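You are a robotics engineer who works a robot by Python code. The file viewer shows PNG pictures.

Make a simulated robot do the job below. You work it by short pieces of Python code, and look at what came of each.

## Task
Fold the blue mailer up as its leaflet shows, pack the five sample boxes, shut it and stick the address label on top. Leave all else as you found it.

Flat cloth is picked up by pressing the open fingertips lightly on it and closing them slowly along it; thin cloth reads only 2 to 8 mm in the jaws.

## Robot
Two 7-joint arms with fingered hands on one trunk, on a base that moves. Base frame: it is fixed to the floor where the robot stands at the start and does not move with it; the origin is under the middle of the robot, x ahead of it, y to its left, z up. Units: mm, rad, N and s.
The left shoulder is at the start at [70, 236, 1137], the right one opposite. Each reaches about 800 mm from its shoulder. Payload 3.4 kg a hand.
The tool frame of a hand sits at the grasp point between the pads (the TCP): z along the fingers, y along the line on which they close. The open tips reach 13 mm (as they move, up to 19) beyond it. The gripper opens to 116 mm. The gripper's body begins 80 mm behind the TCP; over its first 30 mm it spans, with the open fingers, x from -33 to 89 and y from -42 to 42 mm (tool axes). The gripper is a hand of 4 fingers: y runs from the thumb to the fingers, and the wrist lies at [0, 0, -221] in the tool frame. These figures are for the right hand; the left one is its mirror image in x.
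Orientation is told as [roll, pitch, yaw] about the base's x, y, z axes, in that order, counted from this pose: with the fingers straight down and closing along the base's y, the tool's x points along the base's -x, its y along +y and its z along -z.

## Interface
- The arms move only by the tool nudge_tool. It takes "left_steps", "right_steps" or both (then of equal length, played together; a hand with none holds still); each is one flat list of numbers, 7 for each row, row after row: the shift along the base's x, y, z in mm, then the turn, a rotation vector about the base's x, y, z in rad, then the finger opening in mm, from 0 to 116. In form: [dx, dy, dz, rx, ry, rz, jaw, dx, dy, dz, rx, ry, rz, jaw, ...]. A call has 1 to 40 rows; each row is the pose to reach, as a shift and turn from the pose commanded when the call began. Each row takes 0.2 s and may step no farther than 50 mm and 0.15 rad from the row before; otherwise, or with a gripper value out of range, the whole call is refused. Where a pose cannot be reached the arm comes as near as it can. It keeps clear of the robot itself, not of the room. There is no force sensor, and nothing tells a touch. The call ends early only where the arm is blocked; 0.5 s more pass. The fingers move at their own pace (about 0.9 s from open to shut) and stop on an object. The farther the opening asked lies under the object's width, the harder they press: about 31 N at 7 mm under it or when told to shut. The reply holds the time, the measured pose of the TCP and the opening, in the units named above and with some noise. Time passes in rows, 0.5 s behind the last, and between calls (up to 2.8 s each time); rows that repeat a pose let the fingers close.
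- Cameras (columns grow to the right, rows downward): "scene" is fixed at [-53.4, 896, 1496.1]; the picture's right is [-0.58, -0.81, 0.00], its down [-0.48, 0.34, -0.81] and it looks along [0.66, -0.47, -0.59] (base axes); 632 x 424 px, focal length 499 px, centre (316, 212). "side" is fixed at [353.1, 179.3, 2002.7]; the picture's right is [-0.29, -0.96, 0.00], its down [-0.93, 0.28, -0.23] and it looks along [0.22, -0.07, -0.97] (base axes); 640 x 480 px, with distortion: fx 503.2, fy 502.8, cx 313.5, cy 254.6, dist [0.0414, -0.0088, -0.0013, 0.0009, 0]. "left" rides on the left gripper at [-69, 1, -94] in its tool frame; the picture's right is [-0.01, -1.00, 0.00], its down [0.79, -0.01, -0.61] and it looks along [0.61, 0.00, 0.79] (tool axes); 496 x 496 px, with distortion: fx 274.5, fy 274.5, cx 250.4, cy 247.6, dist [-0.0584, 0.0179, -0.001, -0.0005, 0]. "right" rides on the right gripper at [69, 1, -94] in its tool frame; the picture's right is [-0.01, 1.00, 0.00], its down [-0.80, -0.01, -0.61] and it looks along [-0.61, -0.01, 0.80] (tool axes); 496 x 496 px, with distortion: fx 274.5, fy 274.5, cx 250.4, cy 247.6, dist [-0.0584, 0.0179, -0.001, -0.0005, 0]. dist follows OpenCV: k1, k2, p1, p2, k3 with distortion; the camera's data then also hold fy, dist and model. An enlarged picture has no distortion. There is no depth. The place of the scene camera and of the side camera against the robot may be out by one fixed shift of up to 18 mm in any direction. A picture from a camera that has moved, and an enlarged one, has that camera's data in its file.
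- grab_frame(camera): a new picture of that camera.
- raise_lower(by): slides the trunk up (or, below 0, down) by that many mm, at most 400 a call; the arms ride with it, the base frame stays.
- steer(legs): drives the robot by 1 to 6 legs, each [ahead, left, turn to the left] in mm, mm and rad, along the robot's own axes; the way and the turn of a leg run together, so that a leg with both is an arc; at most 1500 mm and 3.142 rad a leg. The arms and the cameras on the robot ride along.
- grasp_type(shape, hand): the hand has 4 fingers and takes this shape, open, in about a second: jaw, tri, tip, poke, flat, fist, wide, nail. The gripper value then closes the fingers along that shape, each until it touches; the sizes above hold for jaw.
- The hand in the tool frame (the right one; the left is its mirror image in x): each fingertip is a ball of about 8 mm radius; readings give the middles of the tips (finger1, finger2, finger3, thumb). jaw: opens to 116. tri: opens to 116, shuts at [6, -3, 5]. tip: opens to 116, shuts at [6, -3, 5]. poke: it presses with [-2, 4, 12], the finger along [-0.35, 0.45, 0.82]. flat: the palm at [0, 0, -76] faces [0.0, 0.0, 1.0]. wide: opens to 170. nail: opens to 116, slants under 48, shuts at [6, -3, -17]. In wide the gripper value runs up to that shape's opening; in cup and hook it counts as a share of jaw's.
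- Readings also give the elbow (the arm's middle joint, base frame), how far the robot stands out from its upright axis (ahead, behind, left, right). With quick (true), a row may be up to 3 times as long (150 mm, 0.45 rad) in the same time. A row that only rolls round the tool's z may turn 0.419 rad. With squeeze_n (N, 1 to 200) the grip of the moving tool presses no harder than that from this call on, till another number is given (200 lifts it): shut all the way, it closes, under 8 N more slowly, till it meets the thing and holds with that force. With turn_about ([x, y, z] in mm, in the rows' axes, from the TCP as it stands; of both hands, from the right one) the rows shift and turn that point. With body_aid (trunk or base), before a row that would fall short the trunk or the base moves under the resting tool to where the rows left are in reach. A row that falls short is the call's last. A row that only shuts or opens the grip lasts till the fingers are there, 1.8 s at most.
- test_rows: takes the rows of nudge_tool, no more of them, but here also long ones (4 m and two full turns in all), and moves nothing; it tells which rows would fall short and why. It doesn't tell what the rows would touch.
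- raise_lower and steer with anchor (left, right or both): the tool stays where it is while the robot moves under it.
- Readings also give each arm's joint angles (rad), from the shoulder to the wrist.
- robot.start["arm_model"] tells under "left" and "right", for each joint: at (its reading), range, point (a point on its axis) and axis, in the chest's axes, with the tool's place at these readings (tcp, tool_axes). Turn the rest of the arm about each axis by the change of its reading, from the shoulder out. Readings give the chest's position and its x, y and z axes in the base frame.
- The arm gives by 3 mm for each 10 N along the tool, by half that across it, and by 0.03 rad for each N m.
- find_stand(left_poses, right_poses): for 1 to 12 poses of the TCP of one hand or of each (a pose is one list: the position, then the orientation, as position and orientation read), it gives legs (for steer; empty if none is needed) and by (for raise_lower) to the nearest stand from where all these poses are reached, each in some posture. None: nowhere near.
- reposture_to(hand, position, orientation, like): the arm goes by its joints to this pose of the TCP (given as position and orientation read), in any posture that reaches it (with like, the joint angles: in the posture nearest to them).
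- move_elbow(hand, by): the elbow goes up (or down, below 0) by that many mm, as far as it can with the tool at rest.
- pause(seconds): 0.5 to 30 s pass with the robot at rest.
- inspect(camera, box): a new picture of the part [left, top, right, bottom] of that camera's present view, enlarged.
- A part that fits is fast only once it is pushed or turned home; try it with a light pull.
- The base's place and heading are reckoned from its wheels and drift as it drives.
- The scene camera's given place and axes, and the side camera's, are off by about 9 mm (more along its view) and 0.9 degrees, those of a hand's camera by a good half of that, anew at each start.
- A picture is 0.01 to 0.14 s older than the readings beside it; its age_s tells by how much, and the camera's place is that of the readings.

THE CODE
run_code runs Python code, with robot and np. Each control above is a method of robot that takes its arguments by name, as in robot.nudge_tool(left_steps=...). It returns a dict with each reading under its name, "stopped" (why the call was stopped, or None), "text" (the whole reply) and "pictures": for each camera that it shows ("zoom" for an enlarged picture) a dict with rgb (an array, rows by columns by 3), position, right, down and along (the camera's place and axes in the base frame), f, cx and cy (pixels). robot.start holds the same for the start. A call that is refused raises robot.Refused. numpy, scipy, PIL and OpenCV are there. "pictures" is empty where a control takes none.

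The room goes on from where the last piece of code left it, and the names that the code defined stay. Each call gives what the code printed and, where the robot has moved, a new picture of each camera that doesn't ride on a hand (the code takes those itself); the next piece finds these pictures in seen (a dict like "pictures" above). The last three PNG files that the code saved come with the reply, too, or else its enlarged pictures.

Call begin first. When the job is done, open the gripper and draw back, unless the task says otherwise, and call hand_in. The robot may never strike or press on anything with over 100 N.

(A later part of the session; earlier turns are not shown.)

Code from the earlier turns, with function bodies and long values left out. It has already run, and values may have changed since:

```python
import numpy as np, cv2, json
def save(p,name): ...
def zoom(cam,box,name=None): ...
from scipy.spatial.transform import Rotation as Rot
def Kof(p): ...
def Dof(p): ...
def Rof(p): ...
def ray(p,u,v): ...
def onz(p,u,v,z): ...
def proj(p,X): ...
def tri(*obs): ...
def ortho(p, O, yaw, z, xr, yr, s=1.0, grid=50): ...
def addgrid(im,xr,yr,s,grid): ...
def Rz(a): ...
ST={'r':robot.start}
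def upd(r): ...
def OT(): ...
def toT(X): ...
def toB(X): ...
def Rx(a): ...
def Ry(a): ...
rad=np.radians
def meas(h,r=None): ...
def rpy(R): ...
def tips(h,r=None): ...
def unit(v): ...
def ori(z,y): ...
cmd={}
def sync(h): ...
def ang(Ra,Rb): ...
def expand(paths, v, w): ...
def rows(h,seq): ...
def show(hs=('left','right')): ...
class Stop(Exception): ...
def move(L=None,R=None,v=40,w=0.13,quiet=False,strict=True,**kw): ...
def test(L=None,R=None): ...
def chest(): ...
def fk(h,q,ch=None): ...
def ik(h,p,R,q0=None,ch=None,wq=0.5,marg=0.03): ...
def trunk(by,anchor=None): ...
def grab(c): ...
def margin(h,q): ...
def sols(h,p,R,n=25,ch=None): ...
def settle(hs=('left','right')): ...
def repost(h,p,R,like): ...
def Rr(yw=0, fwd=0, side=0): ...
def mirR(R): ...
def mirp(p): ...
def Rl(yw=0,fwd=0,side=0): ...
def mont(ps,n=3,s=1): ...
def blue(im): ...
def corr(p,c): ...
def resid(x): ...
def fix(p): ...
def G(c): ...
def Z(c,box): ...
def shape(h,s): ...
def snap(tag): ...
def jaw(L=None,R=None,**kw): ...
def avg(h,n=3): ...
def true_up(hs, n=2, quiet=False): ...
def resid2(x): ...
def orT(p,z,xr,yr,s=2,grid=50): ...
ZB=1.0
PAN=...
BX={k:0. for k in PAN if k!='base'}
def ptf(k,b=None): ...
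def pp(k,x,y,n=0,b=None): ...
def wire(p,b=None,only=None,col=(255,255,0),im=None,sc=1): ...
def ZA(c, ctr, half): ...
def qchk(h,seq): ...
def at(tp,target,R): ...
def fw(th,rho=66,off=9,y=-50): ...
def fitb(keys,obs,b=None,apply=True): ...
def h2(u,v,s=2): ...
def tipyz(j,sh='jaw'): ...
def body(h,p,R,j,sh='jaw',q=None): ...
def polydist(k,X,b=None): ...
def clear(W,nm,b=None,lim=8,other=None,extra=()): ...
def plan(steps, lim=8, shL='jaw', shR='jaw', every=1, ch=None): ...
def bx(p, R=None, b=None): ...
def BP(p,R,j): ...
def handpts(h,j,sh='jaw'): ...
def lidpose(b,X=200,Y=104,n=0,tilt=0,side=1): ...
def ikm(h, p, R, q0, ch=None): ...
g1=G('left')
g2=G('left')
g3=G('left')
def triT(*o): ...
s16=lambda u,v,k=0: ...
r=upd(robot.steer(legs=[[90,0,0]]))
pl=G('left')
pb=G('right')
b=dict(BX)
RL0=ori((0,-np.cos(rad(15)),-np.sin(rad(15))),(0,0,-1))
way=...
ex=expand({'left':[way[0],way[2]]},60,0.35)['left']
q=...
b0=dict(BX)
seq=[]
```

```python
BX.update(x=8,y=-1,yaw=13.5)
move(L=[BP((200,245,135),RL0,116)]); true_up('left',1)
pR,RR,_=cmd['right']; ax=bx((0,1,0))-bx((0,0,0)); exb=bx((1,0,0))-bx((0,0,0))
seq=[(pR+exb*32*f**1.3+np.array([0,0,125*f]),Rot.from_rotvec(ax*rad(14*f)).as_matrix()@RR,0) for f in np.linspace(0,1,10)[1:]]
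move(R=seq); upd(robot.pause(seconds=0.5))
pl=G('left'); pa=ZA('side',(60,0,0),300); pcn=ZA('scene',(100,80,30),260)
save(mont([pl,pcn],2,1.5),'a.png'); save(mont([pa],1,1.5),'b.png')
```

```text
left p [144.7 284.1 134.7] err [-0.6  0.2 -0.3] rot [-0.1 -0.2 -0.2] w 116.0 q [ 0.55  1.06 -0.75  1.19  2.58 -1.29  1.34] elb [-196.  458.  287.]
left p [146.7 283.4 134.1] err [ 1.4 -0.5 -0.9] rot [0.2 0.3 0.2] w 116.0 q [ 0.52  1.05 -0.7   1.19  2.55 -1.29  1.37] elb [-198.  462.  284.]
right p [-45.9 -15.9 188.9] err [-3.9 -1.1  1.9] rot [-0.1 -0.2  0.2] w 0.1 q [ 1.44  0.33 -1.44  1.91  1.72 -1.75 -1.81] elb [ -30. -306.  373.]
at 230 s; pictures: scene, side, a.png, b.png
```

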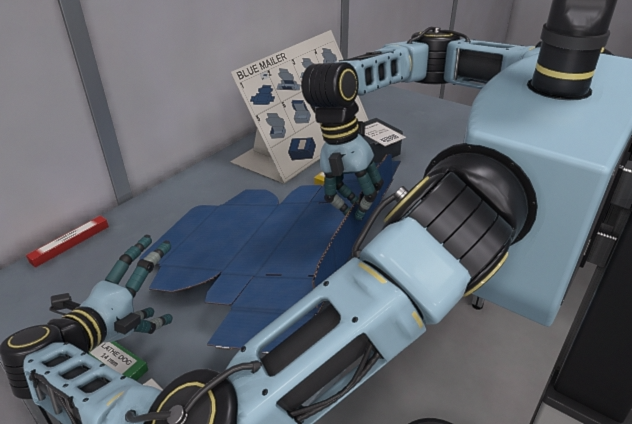

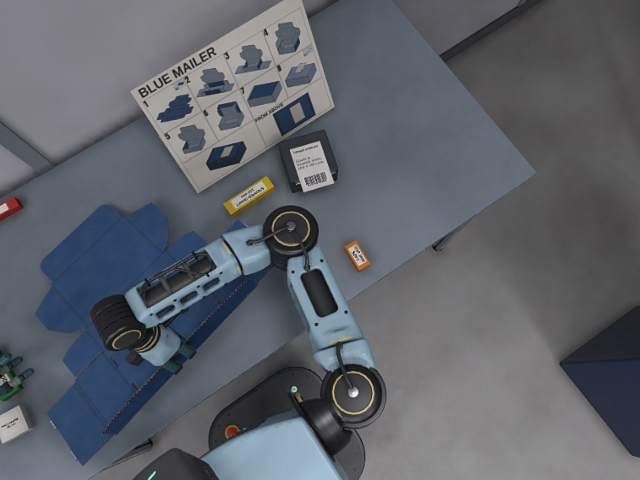

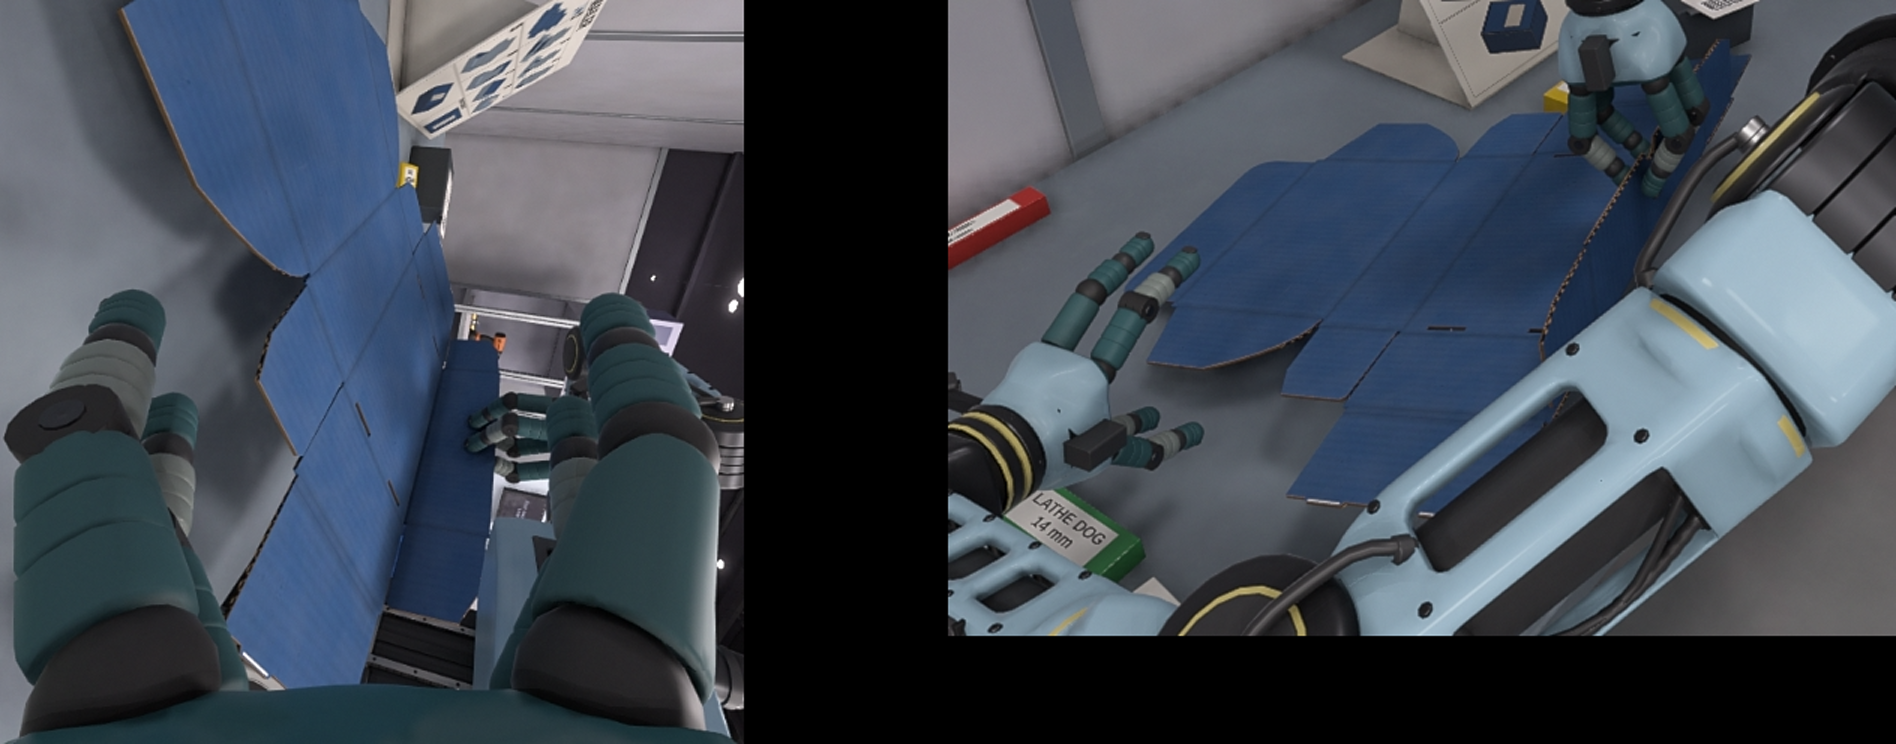

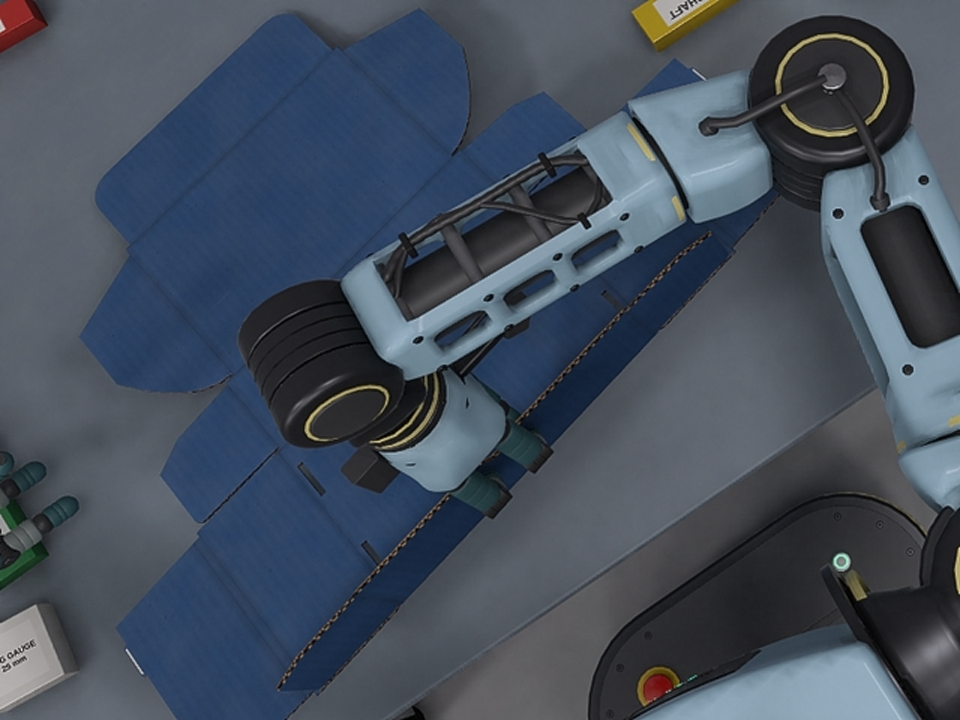

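```python
def inb(X,b=None):
    b=b or BX; return (np.array(X,float)-[b['x'],b['y'],0])@Rz(rad(b['yaw']))
s15=lambda u,v,k=0:h2(u-k,v,1.5)
for a,b_,c in [((121,10),(1149,363),(80,336)),((193,185),(1212,368),(117,386)),((308,276),(1320,323),(233,378)),((258,379),(1283,394),(161,474))]:
    X,e=triT((pl,*s15(*a)),(pcn,*s15(*b_,948)),(pa,*s15(*c))); print(inb(X),e)
```

```text
[287.043 179.964  24.4  ] 1.6
[229.007 179.396  38.8  ] 4.5
[164.237 115.655  55.8  ] 1.3
[146.021 196.131  62.3  ] 1.0
at 230 s; pictures: none, as the robot has not moved
```

```python
move(L=[BP((204,215,80),RL0,116)],v=25,quiet=True); print(inb(tips('left')))
move(L=[BP((204,100,80),RL0,116)],v=14); print(inb(tips('left')))
pl=G('left'); pcn=ZA('scene',(100,80,30),260)
save(mont([pl,pcn],2,1.5),'a.png')
```

```text
[[222.735 224.121  18.65 ]
 [184.635 224.152  18.887]
 [184.652 191.128 146.385]
 [222.551 190.112 145.574]]
left p [184.4 140.9  81.4] err [ 1.3 -2.9  1.4] rot [0.1 0.4 0.2] w 116.0 q [ 0.6   0.74 -0.82  1.18  2.37 -1.04  1.42] elb [-151.  399.  235.]
[[223.085 109.209  16.131]
 [184.986 109.125  16.482]
 [185.485  75.721 143.88 ]
 [223.385  74.821 142.952]]
at 233 s; pictures: scene, side, a.png
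```

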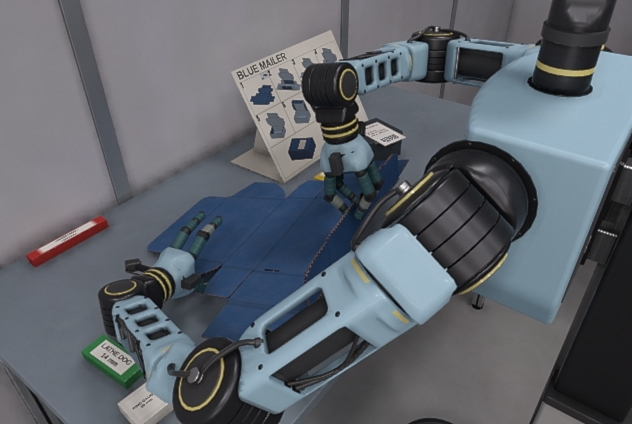

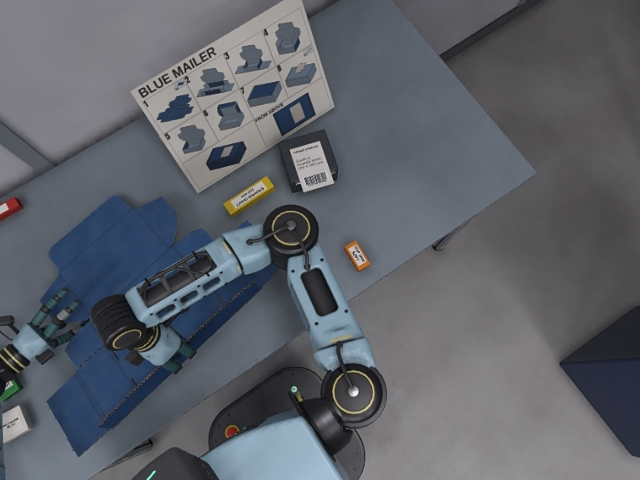

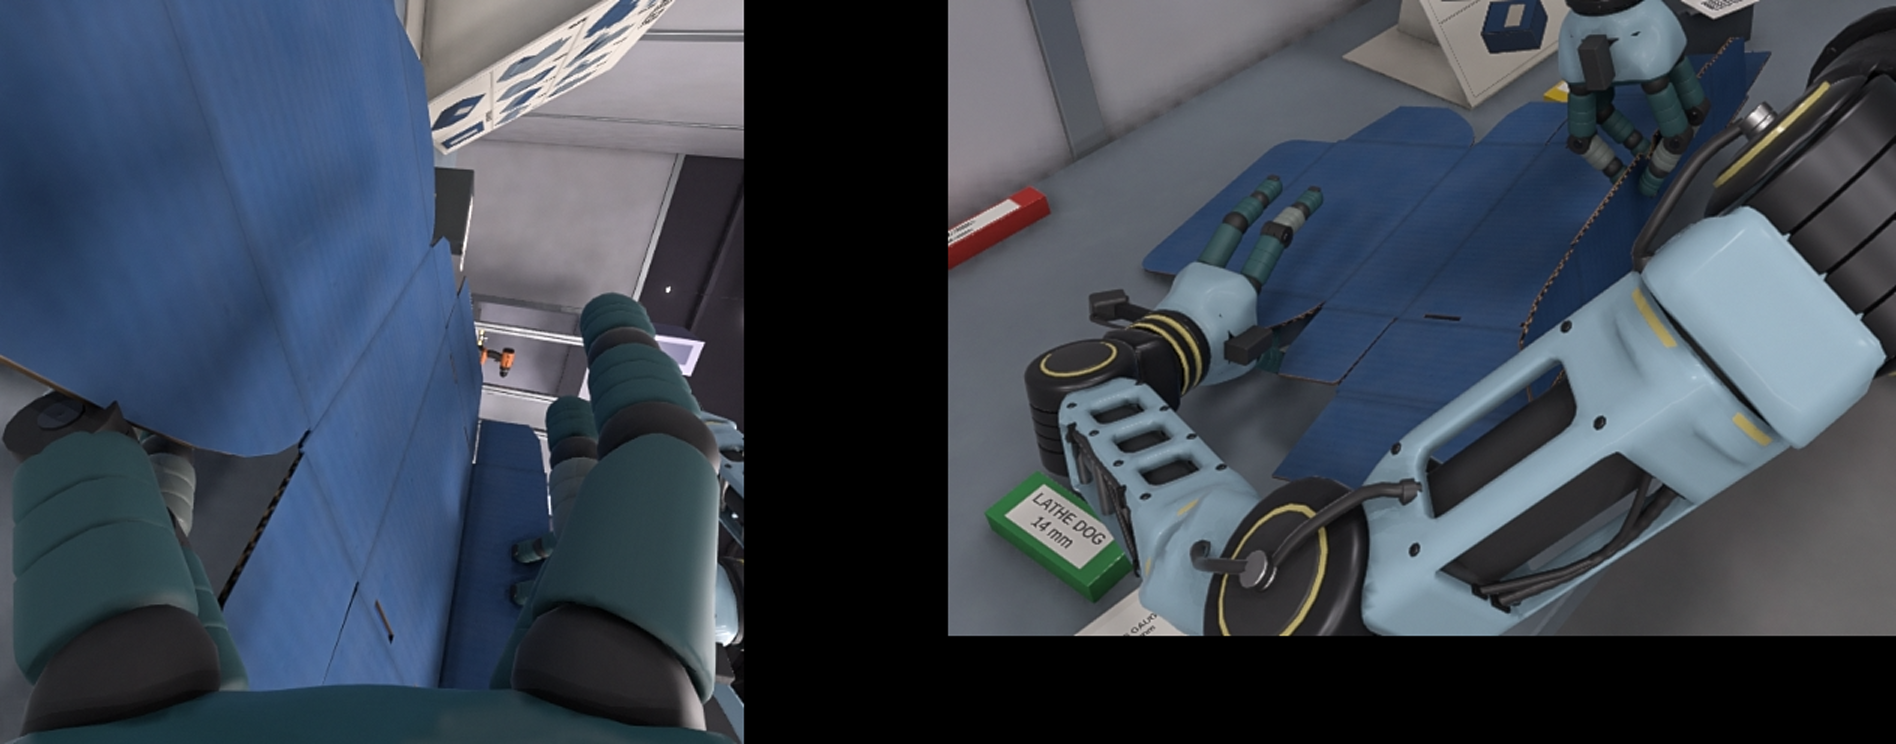

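```python
RL1=ori((0,-np.cos(rad(8)),-np.sin(rad(8))),(0,0,-1))
move(L=[BP((204,96,78),RL1,80),BP((204,92,74),RL1,50),BP((204,90,72),RL1,30),(None,None,30)],squeeze_n=8); print(inb(tips('left')))
seq=[(pR+exb*(32*f**1.3+4*(1-f))+np.array([0,0,125*f-4*(1-f)]),Rot.from_rotvec(ax*rad(14*f-5*(1-f))).as_matrix()@RR,0) for f in np.linspace(1,0,10)[1:]]
move(R=seq); upd(robot.pause(seconds=0.5))
pl=G('left'); pa=ZA('side',(60,0,0),300); pcn=ZA('scene',(100,80,30),260)
save(mont([pl,pcn],2,1.5),'a.png'); save(mont([pa],1,1.5),'b.png')
```

```text
left p [187.4 130.2  73.2] err [ 2.  -3.9  1.2] rot [0.2 0.5 0.2] w 47.4 q [ 0.57  0.63 -0.77  1.02  2.44 -1.12  1.29] elb [-149.  373.  219.]
[[223.11   89.796   7.944]
 [186.126  85.265  45.899]
 [186.269  77.848  98.48 ]
 [224.661  77.7    97.224]]
right p [-70.8 -23.7  60.2] err [-1.6 -2.4  2.2] rot [ 0.  -0.   0.5] w 0.1 q [ 1.26  0.42 -1.76  2.19  1.07 -1.48 -1.59] elb [ -44. -330.  321.]
at 237 s; pictures: scene, side, a.png, b.png
```

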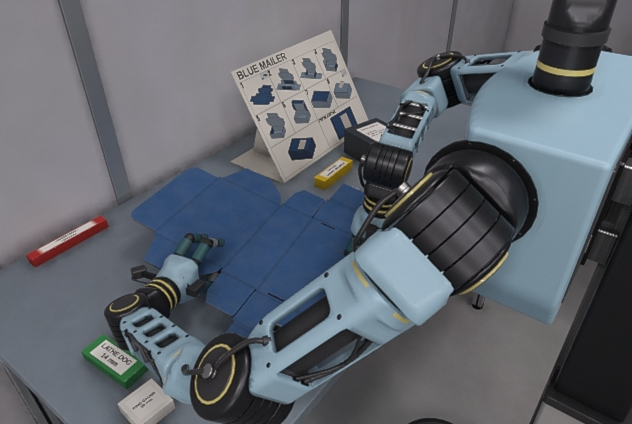

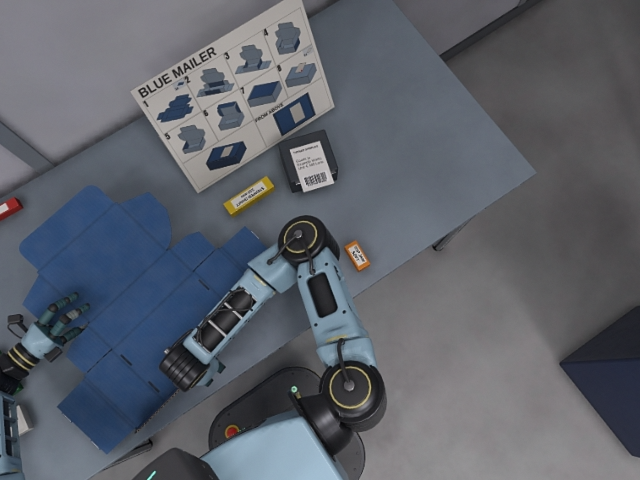

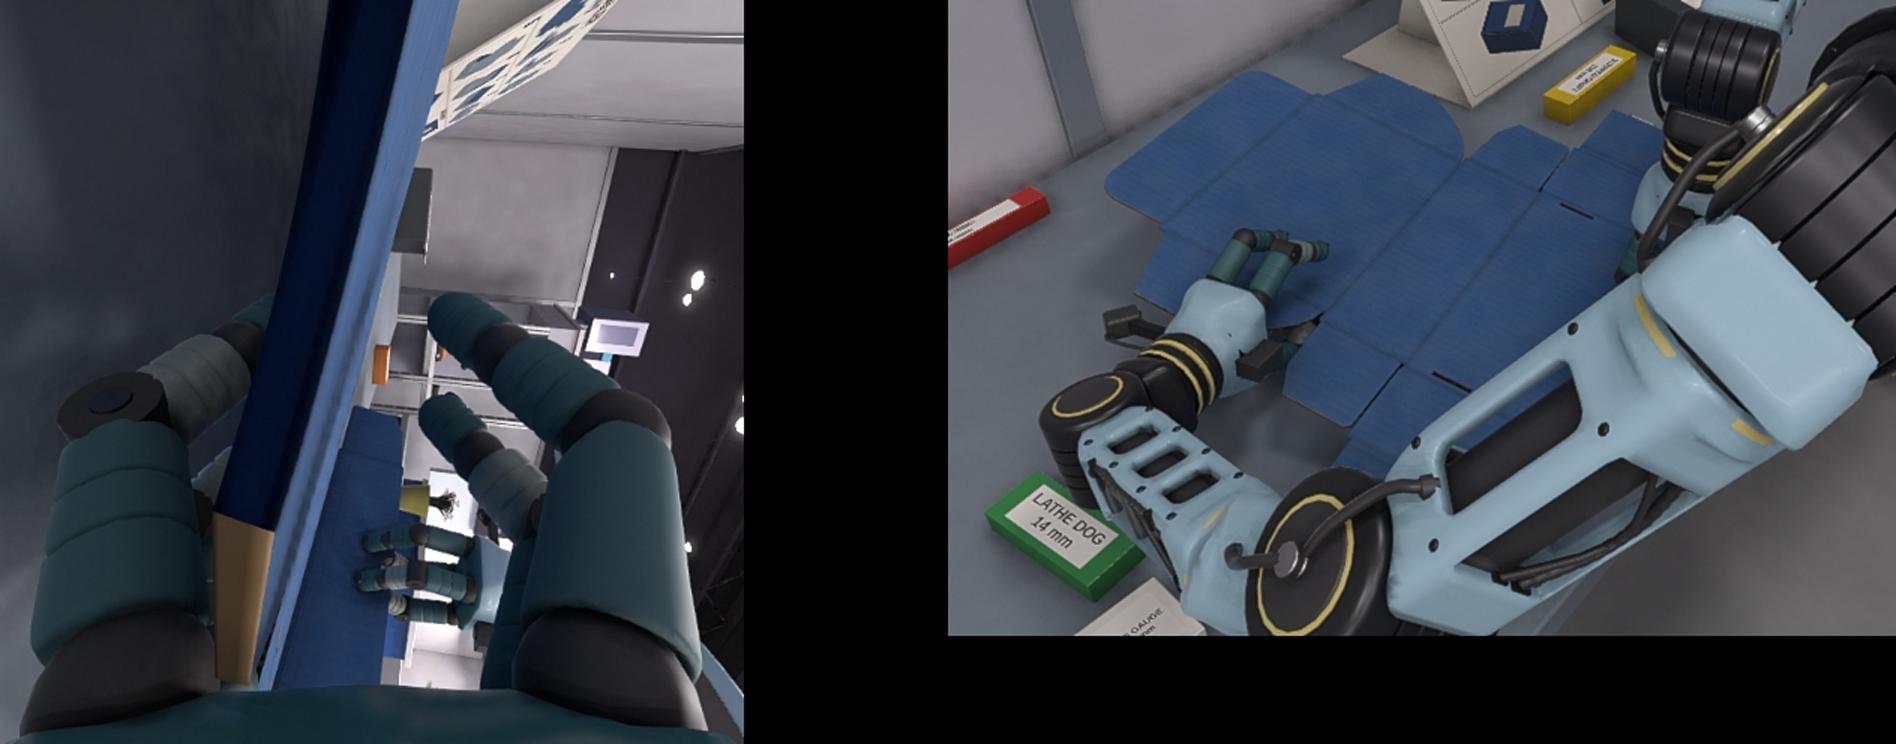

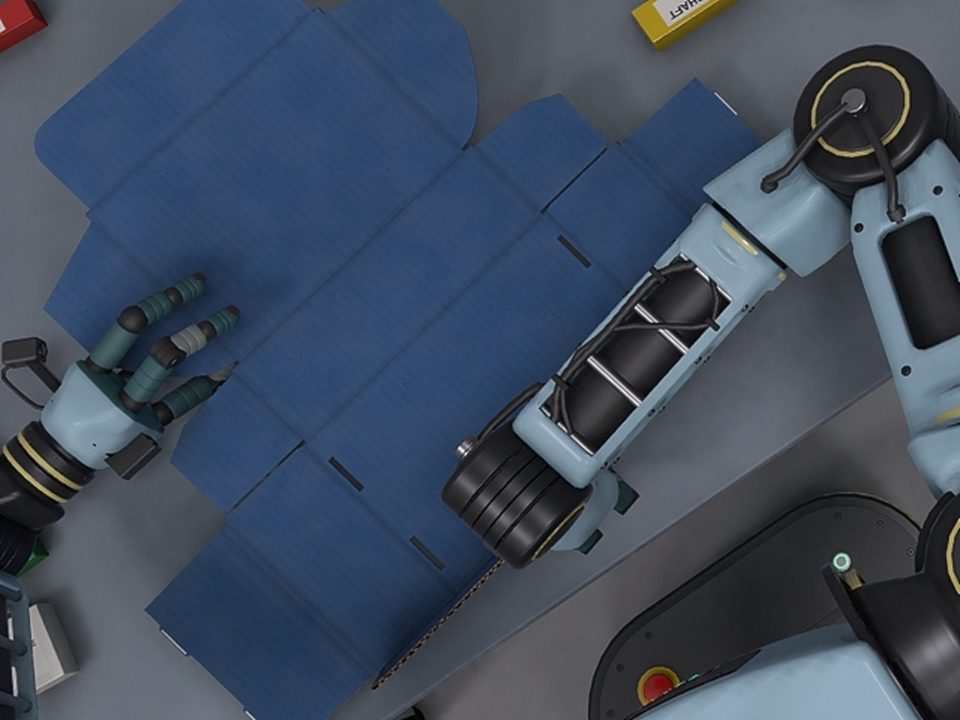

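```python
print(inb(tips('left')))
jaw(R=40)
move(R=[(cmd['right'][0]+[0,0,75],None,40)],quiet=True)
RH=Rr(0,14); NP=np.array([19,0,4.7])
def lidR(b,X=200,Y=102,tilt=0): return lidpose(b,X,Y,0,tilt)
st=[(None,BP(at(NP,(-42,0,6),RH),RH,116),{'B':20})]
for B_,L_,tl in ((30,0,10),(60,0,5),(90,0,0),(110,-8,0),(128,-24,0)):
    b=dict(BX); b.update(B=B_,L=L_); st.append(((*lidR(b,tilt=tl),0),None,{'B':B_,'L':L_}))
plan(st)
pa=ZA('side',(60,0,0),300); pcn=ZA('scene',(100,80,30),260)
save(mont([pa,pcn],2,1.4),'a.png')
```

```text
[[223.629  83.566  48.956]
 [186.143  82.93   50.621]
 [186.449  77.501  95.101]
 [224.047  77.144  94.706]]
0 l  {'tipF-L': -5.0, 'distF-L': -8.0, 'distF-Dl': -8.0, 'proxF-Dl': -9.0, 'palm-Dl': 6.0, 'cam-Dl': -2.0}
0 r ('e0 m0.46', [0.9, 0.4, -1.5, 2.0, 0.7, -1.5, -0.2]) {'tipT-base': -4.0, 'tipF-base': -4.0, 'distT-base': 6.0, 'distF-base': 6.0, 'tipT-table': -2.0, 'tipF-table': -2.0}
1 l ('e0 m0.47', [0.4, 0.7, -0.6, 1.2, 2.4, -1.0, 0.8]) {'tipT-L': -4.0, 'distT-L': 3.0, 'tipF-L': -4.0, 'distF-L': 0.0, 'tipT-Dl': 5.0, 'distT-Dl': 4.0, 'tipF-Dl': 3.0, 'distF-Dl': 0.0}
1 r  {'tipT-base': -4.0, 'tipF-base': -4.0, 'distT-base': 6.0, 'distF-base': 6.0, 'tipT-table': -2.0, 'tipF-table': -2.0}
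2 l ('e0 m0.48', [0.1, 0.7, -0.4, 1.5, 2.4, -1.0, 0.3]) {'tipT-L': -4.0, 'distT-L': 3.0, 'tipF-L': -4.0, 'distF-L': 1.0, 'tipT-Dl': 5.0, 'distT-Dl': 3.0, 'tipF-Dl': 4.0, 'distF-Dl': 1.0, 'cam-Dl': 8.0}
2 r  {'tipT-base': -4.0, 'tipF-base': -4.0, 'distT-base': 6.0, 'distF-base': 6.0, 'tipT-table': -2.0, 'tipF-table': -2.0}
3 l ('e0 m0.54', [-0.1, 0.7, -0.3, 1.7, 2.3, -1.1, -0.2]) {'tipT-L': -4.0, 'distT-L': 2.0, 'tipF-L': -4.0, 'distF-L': 2.0, 'tipT-Dl': 4.0, 'distT-Dl': 2.0, 'tipF-Dl': 4.0, 'distF-Dl': 2.0, 'cam-Dl': 7.0}
3 r  {'tipT-base': -4.0, 'tipF-base': -4.0, 'distT-base': 6.0, 'distF-base': 6.0, 'tipT-table': -2.0, 'tipF-table': -2.0}
4 l ('e0 m0.58', [-0.2, 0.7, -0.2, 1.8, 2.3, -1.0, -0.4]) {'tipT-L': -4.0, 'distT-L': 2.0, 'tipF-L': -4.0, 'distF-L': 2.0, 'tipT-Dl': 4.0, 'distT-Dl': 2.0, 'tipF-Dl': 4.0, 'distF-Dl': 2.0, 'cam-Dl': 7.0}
4 r  {'tipT-base': -4.0, 'tipF-base': -4.0, 'distT-base': 6.0, 'distF-base': 6.0, 'tipT-table': -2.0, 'tipF-table': -2.0}
5 l ('e0 m0.59', [-0.3, 0.7, -0.2, 1.8, 2.3, -1.0, -0.5]) {'tipT-L': -4.0, 'distT-L': 2.0, 'tipF-L': -4.0, 'distF-L': 2.0, 'tipT-Dl': 4.0, 'distT-Dl': 2.0, 'tipF-Dl': 4.0, 'distF-Dl': 2.0, 'cam-Dl': 7.0}
5 r  {'tipT-base': -4.0, 'tipF-base': -4.0, 'distT-base': 6.0, 'distF-base': 6.0, 'tipT-table': -2.0, 'tipF-table': -2.0}
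at 240 s; pictures: scene, side, a.png
```

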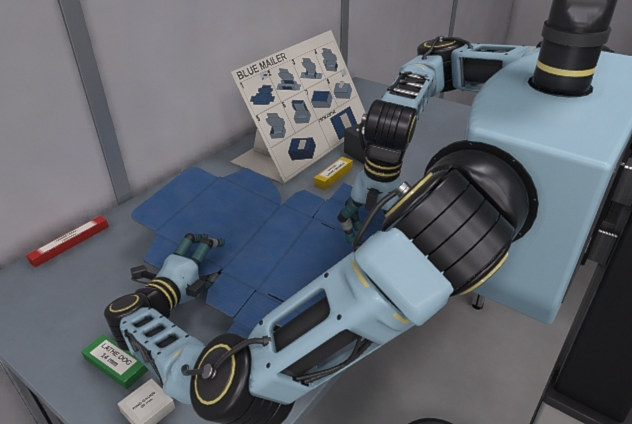

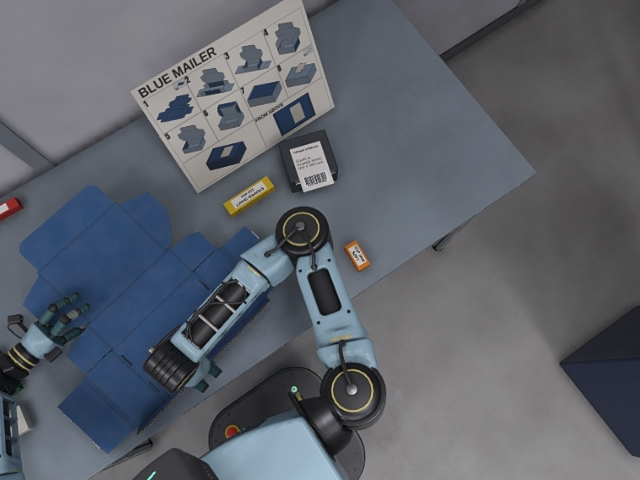

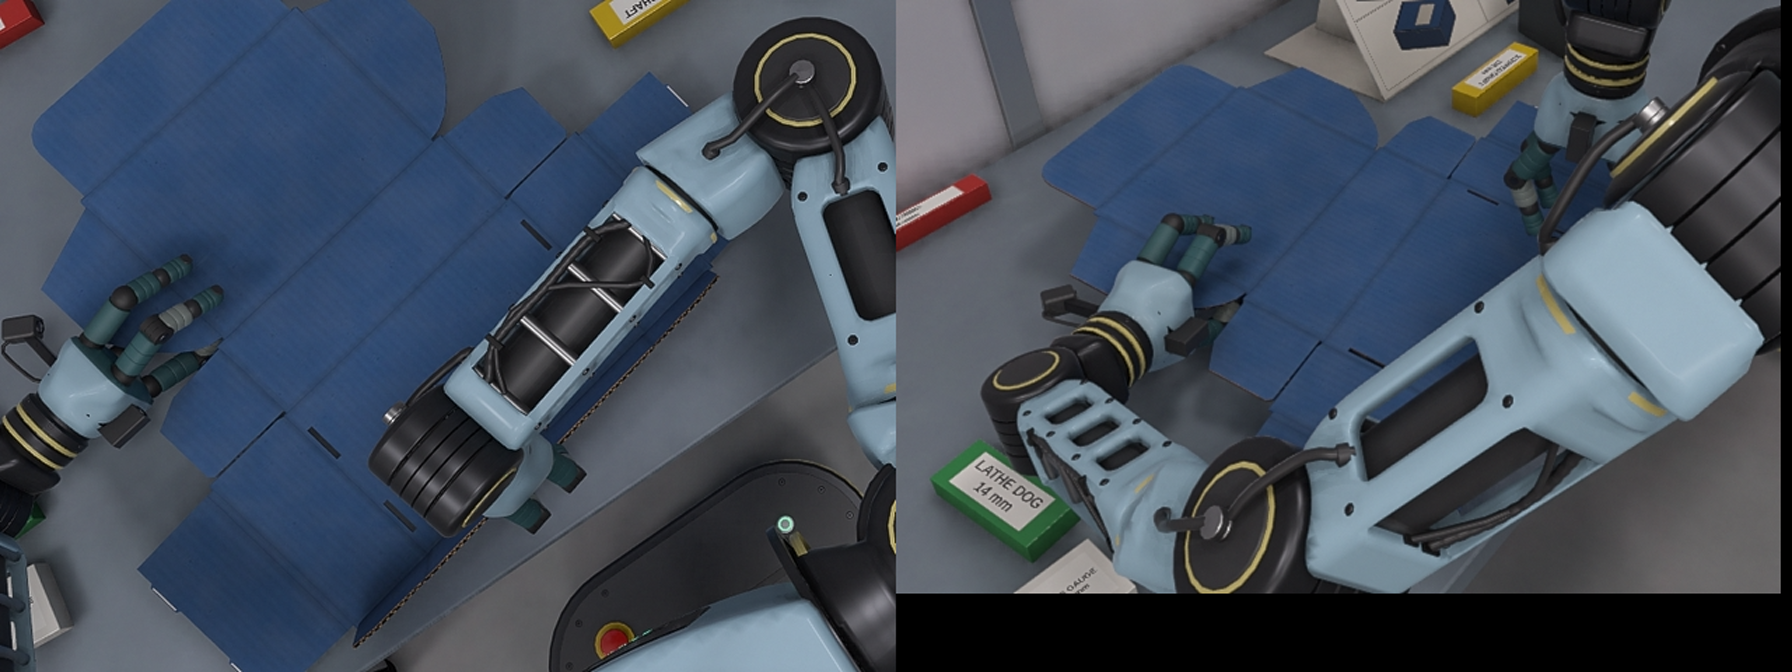

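```python
move(R=[BP(at(NP,(-38,-5,130),Rr(45,7)),Rr(45,7),116),BP(at(NP,(-38,-5,100),RH),RH,116),BP(at(NP,(-38,-5,45),RH),RH,116)],quiet=True,squeeze_n=3); true_up('right',1)
move(R=[BP(at(NP,(-38,-5,14),RH),RH,116),BP(at(NP,(-38,-5,5),RH),RH,116)],v=5); print(inb(tips('right')))
pa=ZA('side',(60,0,0),300); pb=G('right')
save(mont([pa],1,2),'a.png'); save(mont([pb],1,1.6),'b.png')
```

```text
right p [-10.6  -8.8  54.7] err [0.4 1.9 0.5] rot [ 0.2  0.  -0.4] w 116.2 q [ 1.12  0.42 -1.63  2.08  0.84 -1.53 -0.12] elb [ -60. -329.  284.]
right p [-13.1  -6.   20.1] err [-2.2  4.7  5.9] rot [ 0.   0.2 -0.2] w 114.4 q [ 1.06  0.4  -1.68  2.    0.77 -1.46 -0.13] elb [ -65. -322.  272.]
[[-39.382  67.159  12.16 ]
 [ -1.932  66.012  19.82 ]
 [ -2.349 -65.788  19.813]
 [-38.79  -68.346  13.018]]
at 247 s; pictures: scene, side, a.png, b.png
```

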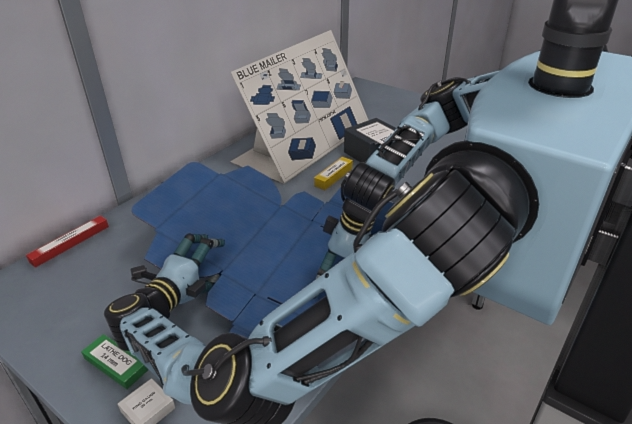

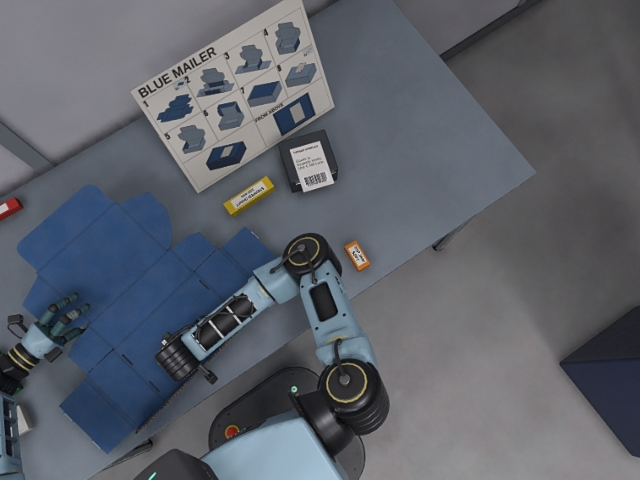

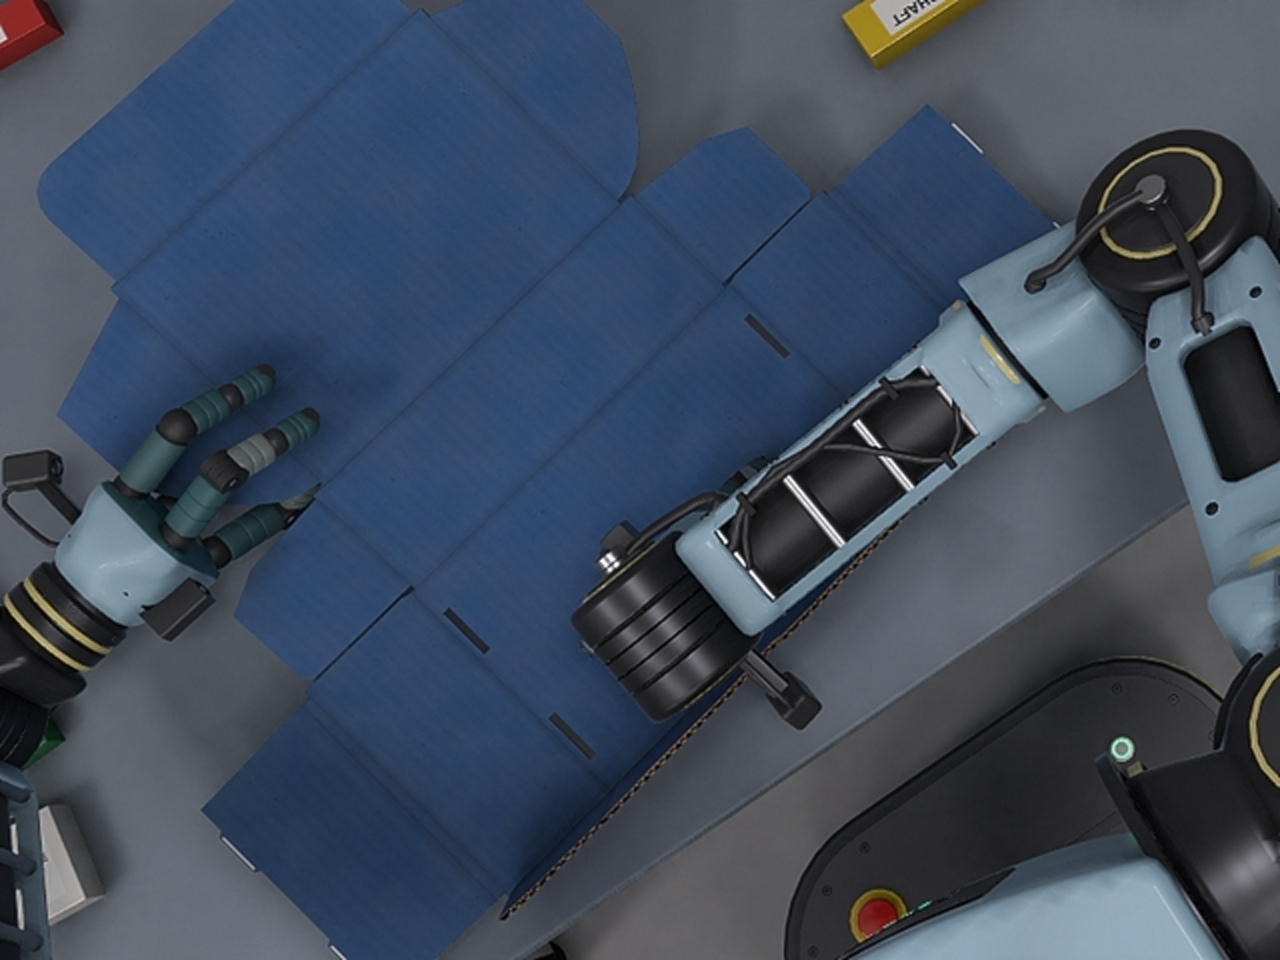

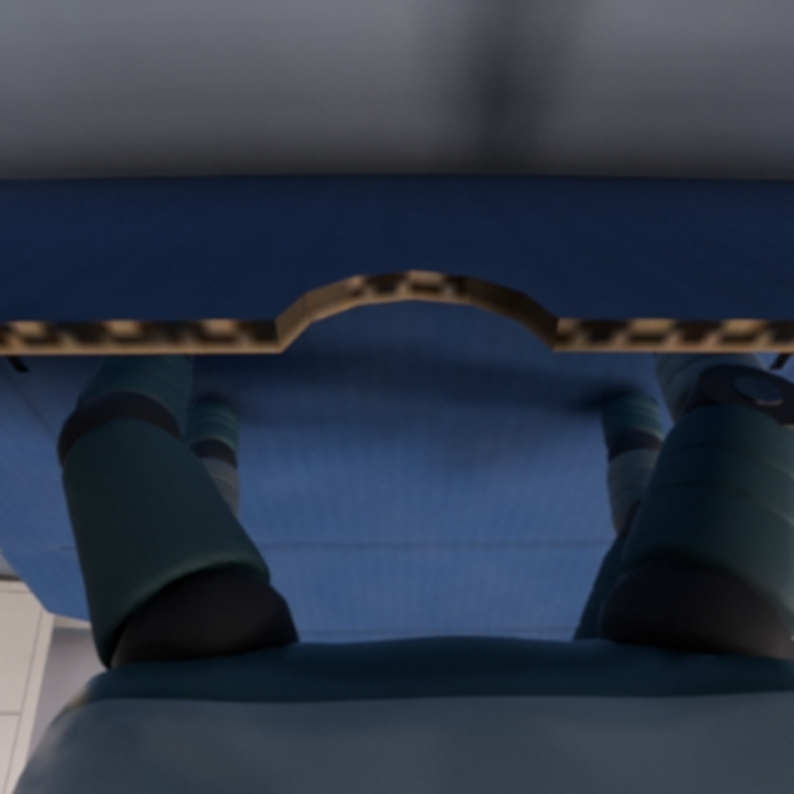

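```python
def ptf(k,b=None):
    b=b or BX
    if k=='base':
        Q=Rz(rad(b['yaw'])); Rp=Ry(-rad(b.get('pitch',0)))@Rx(rad(b.get('roll',0))); P=np.array([-81,0,0.])
        return Q@Rp,np.array([b['x'],b['y'],ZB+b.get('z',0)])+Q@(P-Rp@P)
    par,pt,ax,_=PAN[k]; Rp,tp=ptf(par,b); P=np.array([*pt,0.]); Ri=Rot.from_rotvec(np.array([*ax,0.])*rad(b[k])).as_matrix()
    return Rp@Ri,tp+Rp@(P-Ri@P)
BX.update(pitch=0.,roll=0.,z=0.)
upd(robot.pause(seconds=1)); show()
pcn=ZA('scene',(100,80,30),230); save(mont([pcn],1,2),'a.png')
```

```text
left p [186.8 130.6  71.4] err [ 1.4 -3.5 -0.6] rot [0.1 0.5 0.1] w 30.2 q [ 0.57  0.63 -0.77  1.02  2.44 -1.13  1.29] elb [-149.  371.  219.]
right p [-12.   -6.1  21.4] err [-1.1  4.6  7.2] rot [-0.3  0.2 -0.2] w 115.9 q [ 1.07  0.39 -1.68  2.    0.78 -1.47 -0.13] elb [ -65. -322.  273.]
at 248 s; pictures: scene, side, a.png
```

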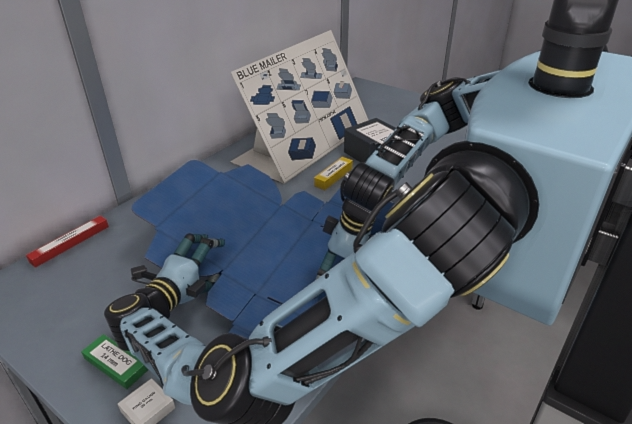

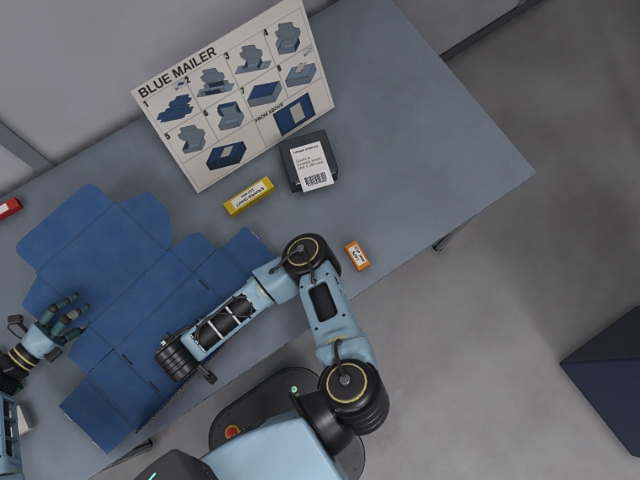

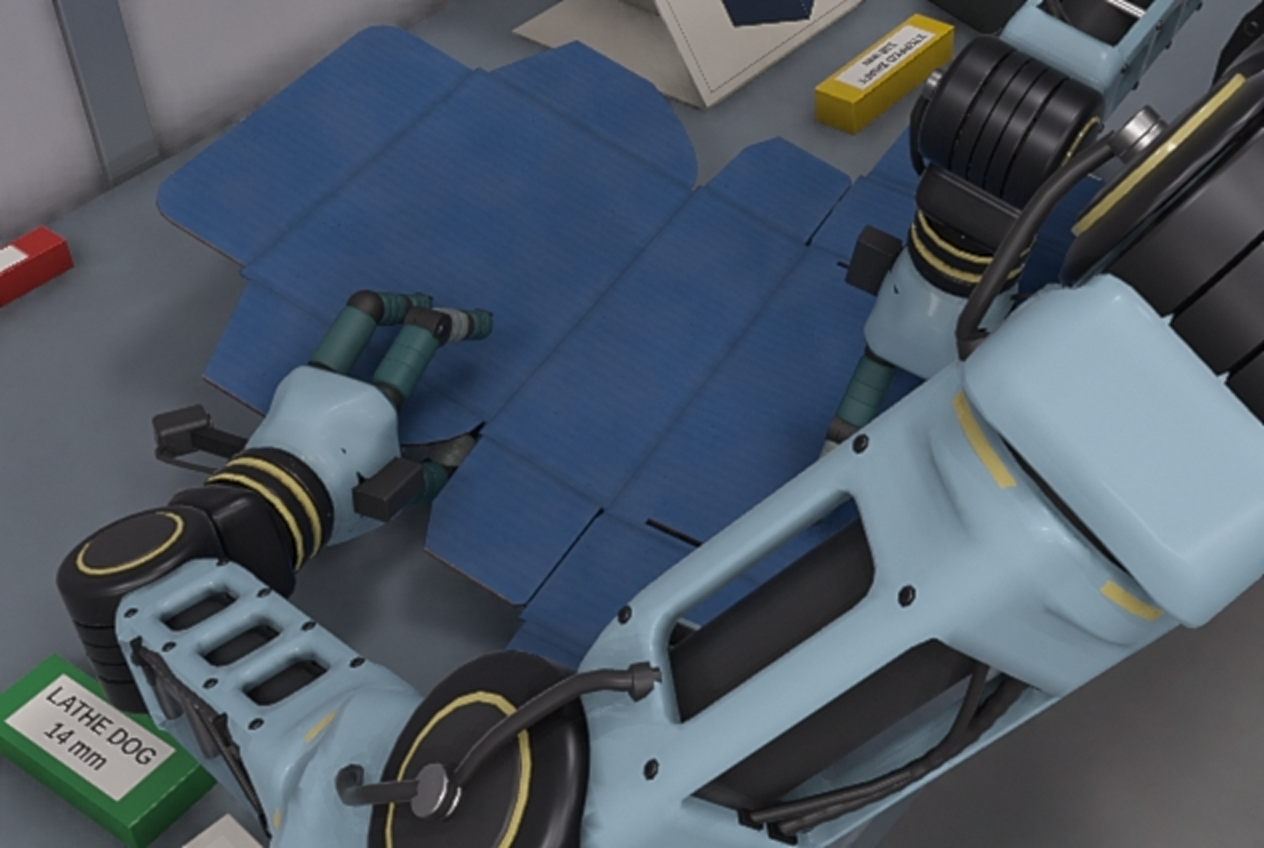

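```python
ob=[(('B',83,122),(411,589),(600,511)),(('B',83,-122),(725,283),(808,244)),(('L',316.5,114),(112,288),(240,273)),(('L',316.5,-114),(421,10),(478,67)),(('L',159,114),(320,485),(484,423)),(('L',159,-114),(622,201),(693,191)),(('Dl',287,182),(57,414),(203,375)),(('EBl',141,199),(235,615),(425,546))]
for k,a,c in ob: X,e=triT((pa,*h2(*a)),(pcn,*h2(*c))); print(k,inb(X),e)
fitb(['x','y','yaw','pitch','B','L','Dl'],[(pa,k,h2(*a)) for k,a,c in ob]+[(pcn,k,h2(*c)) for k,a,c in ob])
```

```text
('B', 83, 122) [ 96.637 115.944  24.6  ] 0.5
('B', 83, -122) [  89.812 -131.808   26.9  ] 0.4
('L', 316.5, 114) [317.725  99.58  100.4  ] 0.4
('L', 316.5, -114) [ 310.509 -127.099  103.5  ] 0.9
('L', 159, 114) [169.304 105.491  50.7  ] 0.1
('L', 159, -114) [ 163.27  -125.687   50.1  ] 0.3
('Dl', 287, 182) [289.387 167.883  92.9  ] 0.1
('EBl', 141, 199) [152.115 187.675  45.6  ] 0.2
{'x': 21.5, 'y': -4.6, 'yaw': 12.1, 'pitch': 8.7, 'B': 10.5, 'L': -0.4, 'Dl': 0.2} resid mm [ 1.2 -2.2 -0.8  1.1 -1.1  0.4 -0.1 -1.1  2.3 -0.6 -0.9  1.3 -1.4 -0.3 -1.7  0.4  2.  -2.5 -1.3  1.2  0.6 -0.5  1.   1.4  2.4 -0.9  0.6  0.5 -1.3  0.6 -1.3
  1.2]
at 248 s; pictures: none, as the robot has not moved
```

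```python
BX.update(Dl=0,L=0)
def inpan(k,X,b=None): R,t=ptf(k,b); return (np.array(X,float)-t)@R
print(inpan('L',tips('left')))
# take the steady offset of the left arm out
sync('left')
p,R=lidpose(BX,196,100,0,10)
move(L=[(p+[0,0,6],R,34),(p+[0,0,3],R,20),(p,R,0),(p,R,0)],squeeze_n=30); print(inpan('L',tips('left')))
b=dict(BX); seq=[]
for pt,B_,tl in ((6,17,10),(3,24,10),(0,31,10),(0,37,9),(0,43,7),(0,49,5),(0,55,3),(0,60,2)):
    b.update(pitch=pt,B=B_); seq.append((*lidpose(b,196,100,0,tl),0))
move(L=seq,v=12,w=0.06); BX.update(b); show(('right',)); print(inpan('L',tips('left')))
pa=ZA('side',(60,0,40),300); pcn=ZA('scene',(100,80,80),260)
save(mont([wire(pa),wire(pcn)],2,1.4),'a.png')
```

```text
[[210.475  96.459 -21.73 ]
 [174.638  95.246 -10.039]
 [190.633  89.486  34.004]
 [226.021  90.048  21.302]]
left p [183.2 138.2  65.4] err [0.2 1.4 1.4] rot [-0.1 -0.2  0.2] w 9.6 q [ 0.52  0.65 -0.73  1.08  2.42 -1.08  0.95] elb [-160.  382.  216.]
[[216.618 104.784 -22.928]
 [178.118 104.542 -22.958]
 [177.843  98.697   9.723]
 [215.547  99.798   7.161]]
left p [135.1 128.8 102.7] err [-0.1  2.2  2.5] rot [-0.   0.   0.1] w 7.0 q [ 0.26  0.67 -0.49  1.34  2.4  -1.11  0.28] elb [-210.  390.  198.]
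right p [-14.2  -6.9  18.7] err [-3.2  3.8  4.5] rot [-0.   0.2 -0.1] w 115.9 q [ 1.06  0.4  -1.69  2.    0.77 -1.46 -0.13] elb [ -67. -322.  271.]
[[217.432 104.367 -13.053]
 [179.231 104.796 -12.928]
 [179.23  106.668  -1.251]
 [216.73  106.497  -0.266]]
at 253 s; pictures: scene, side, a.png
```

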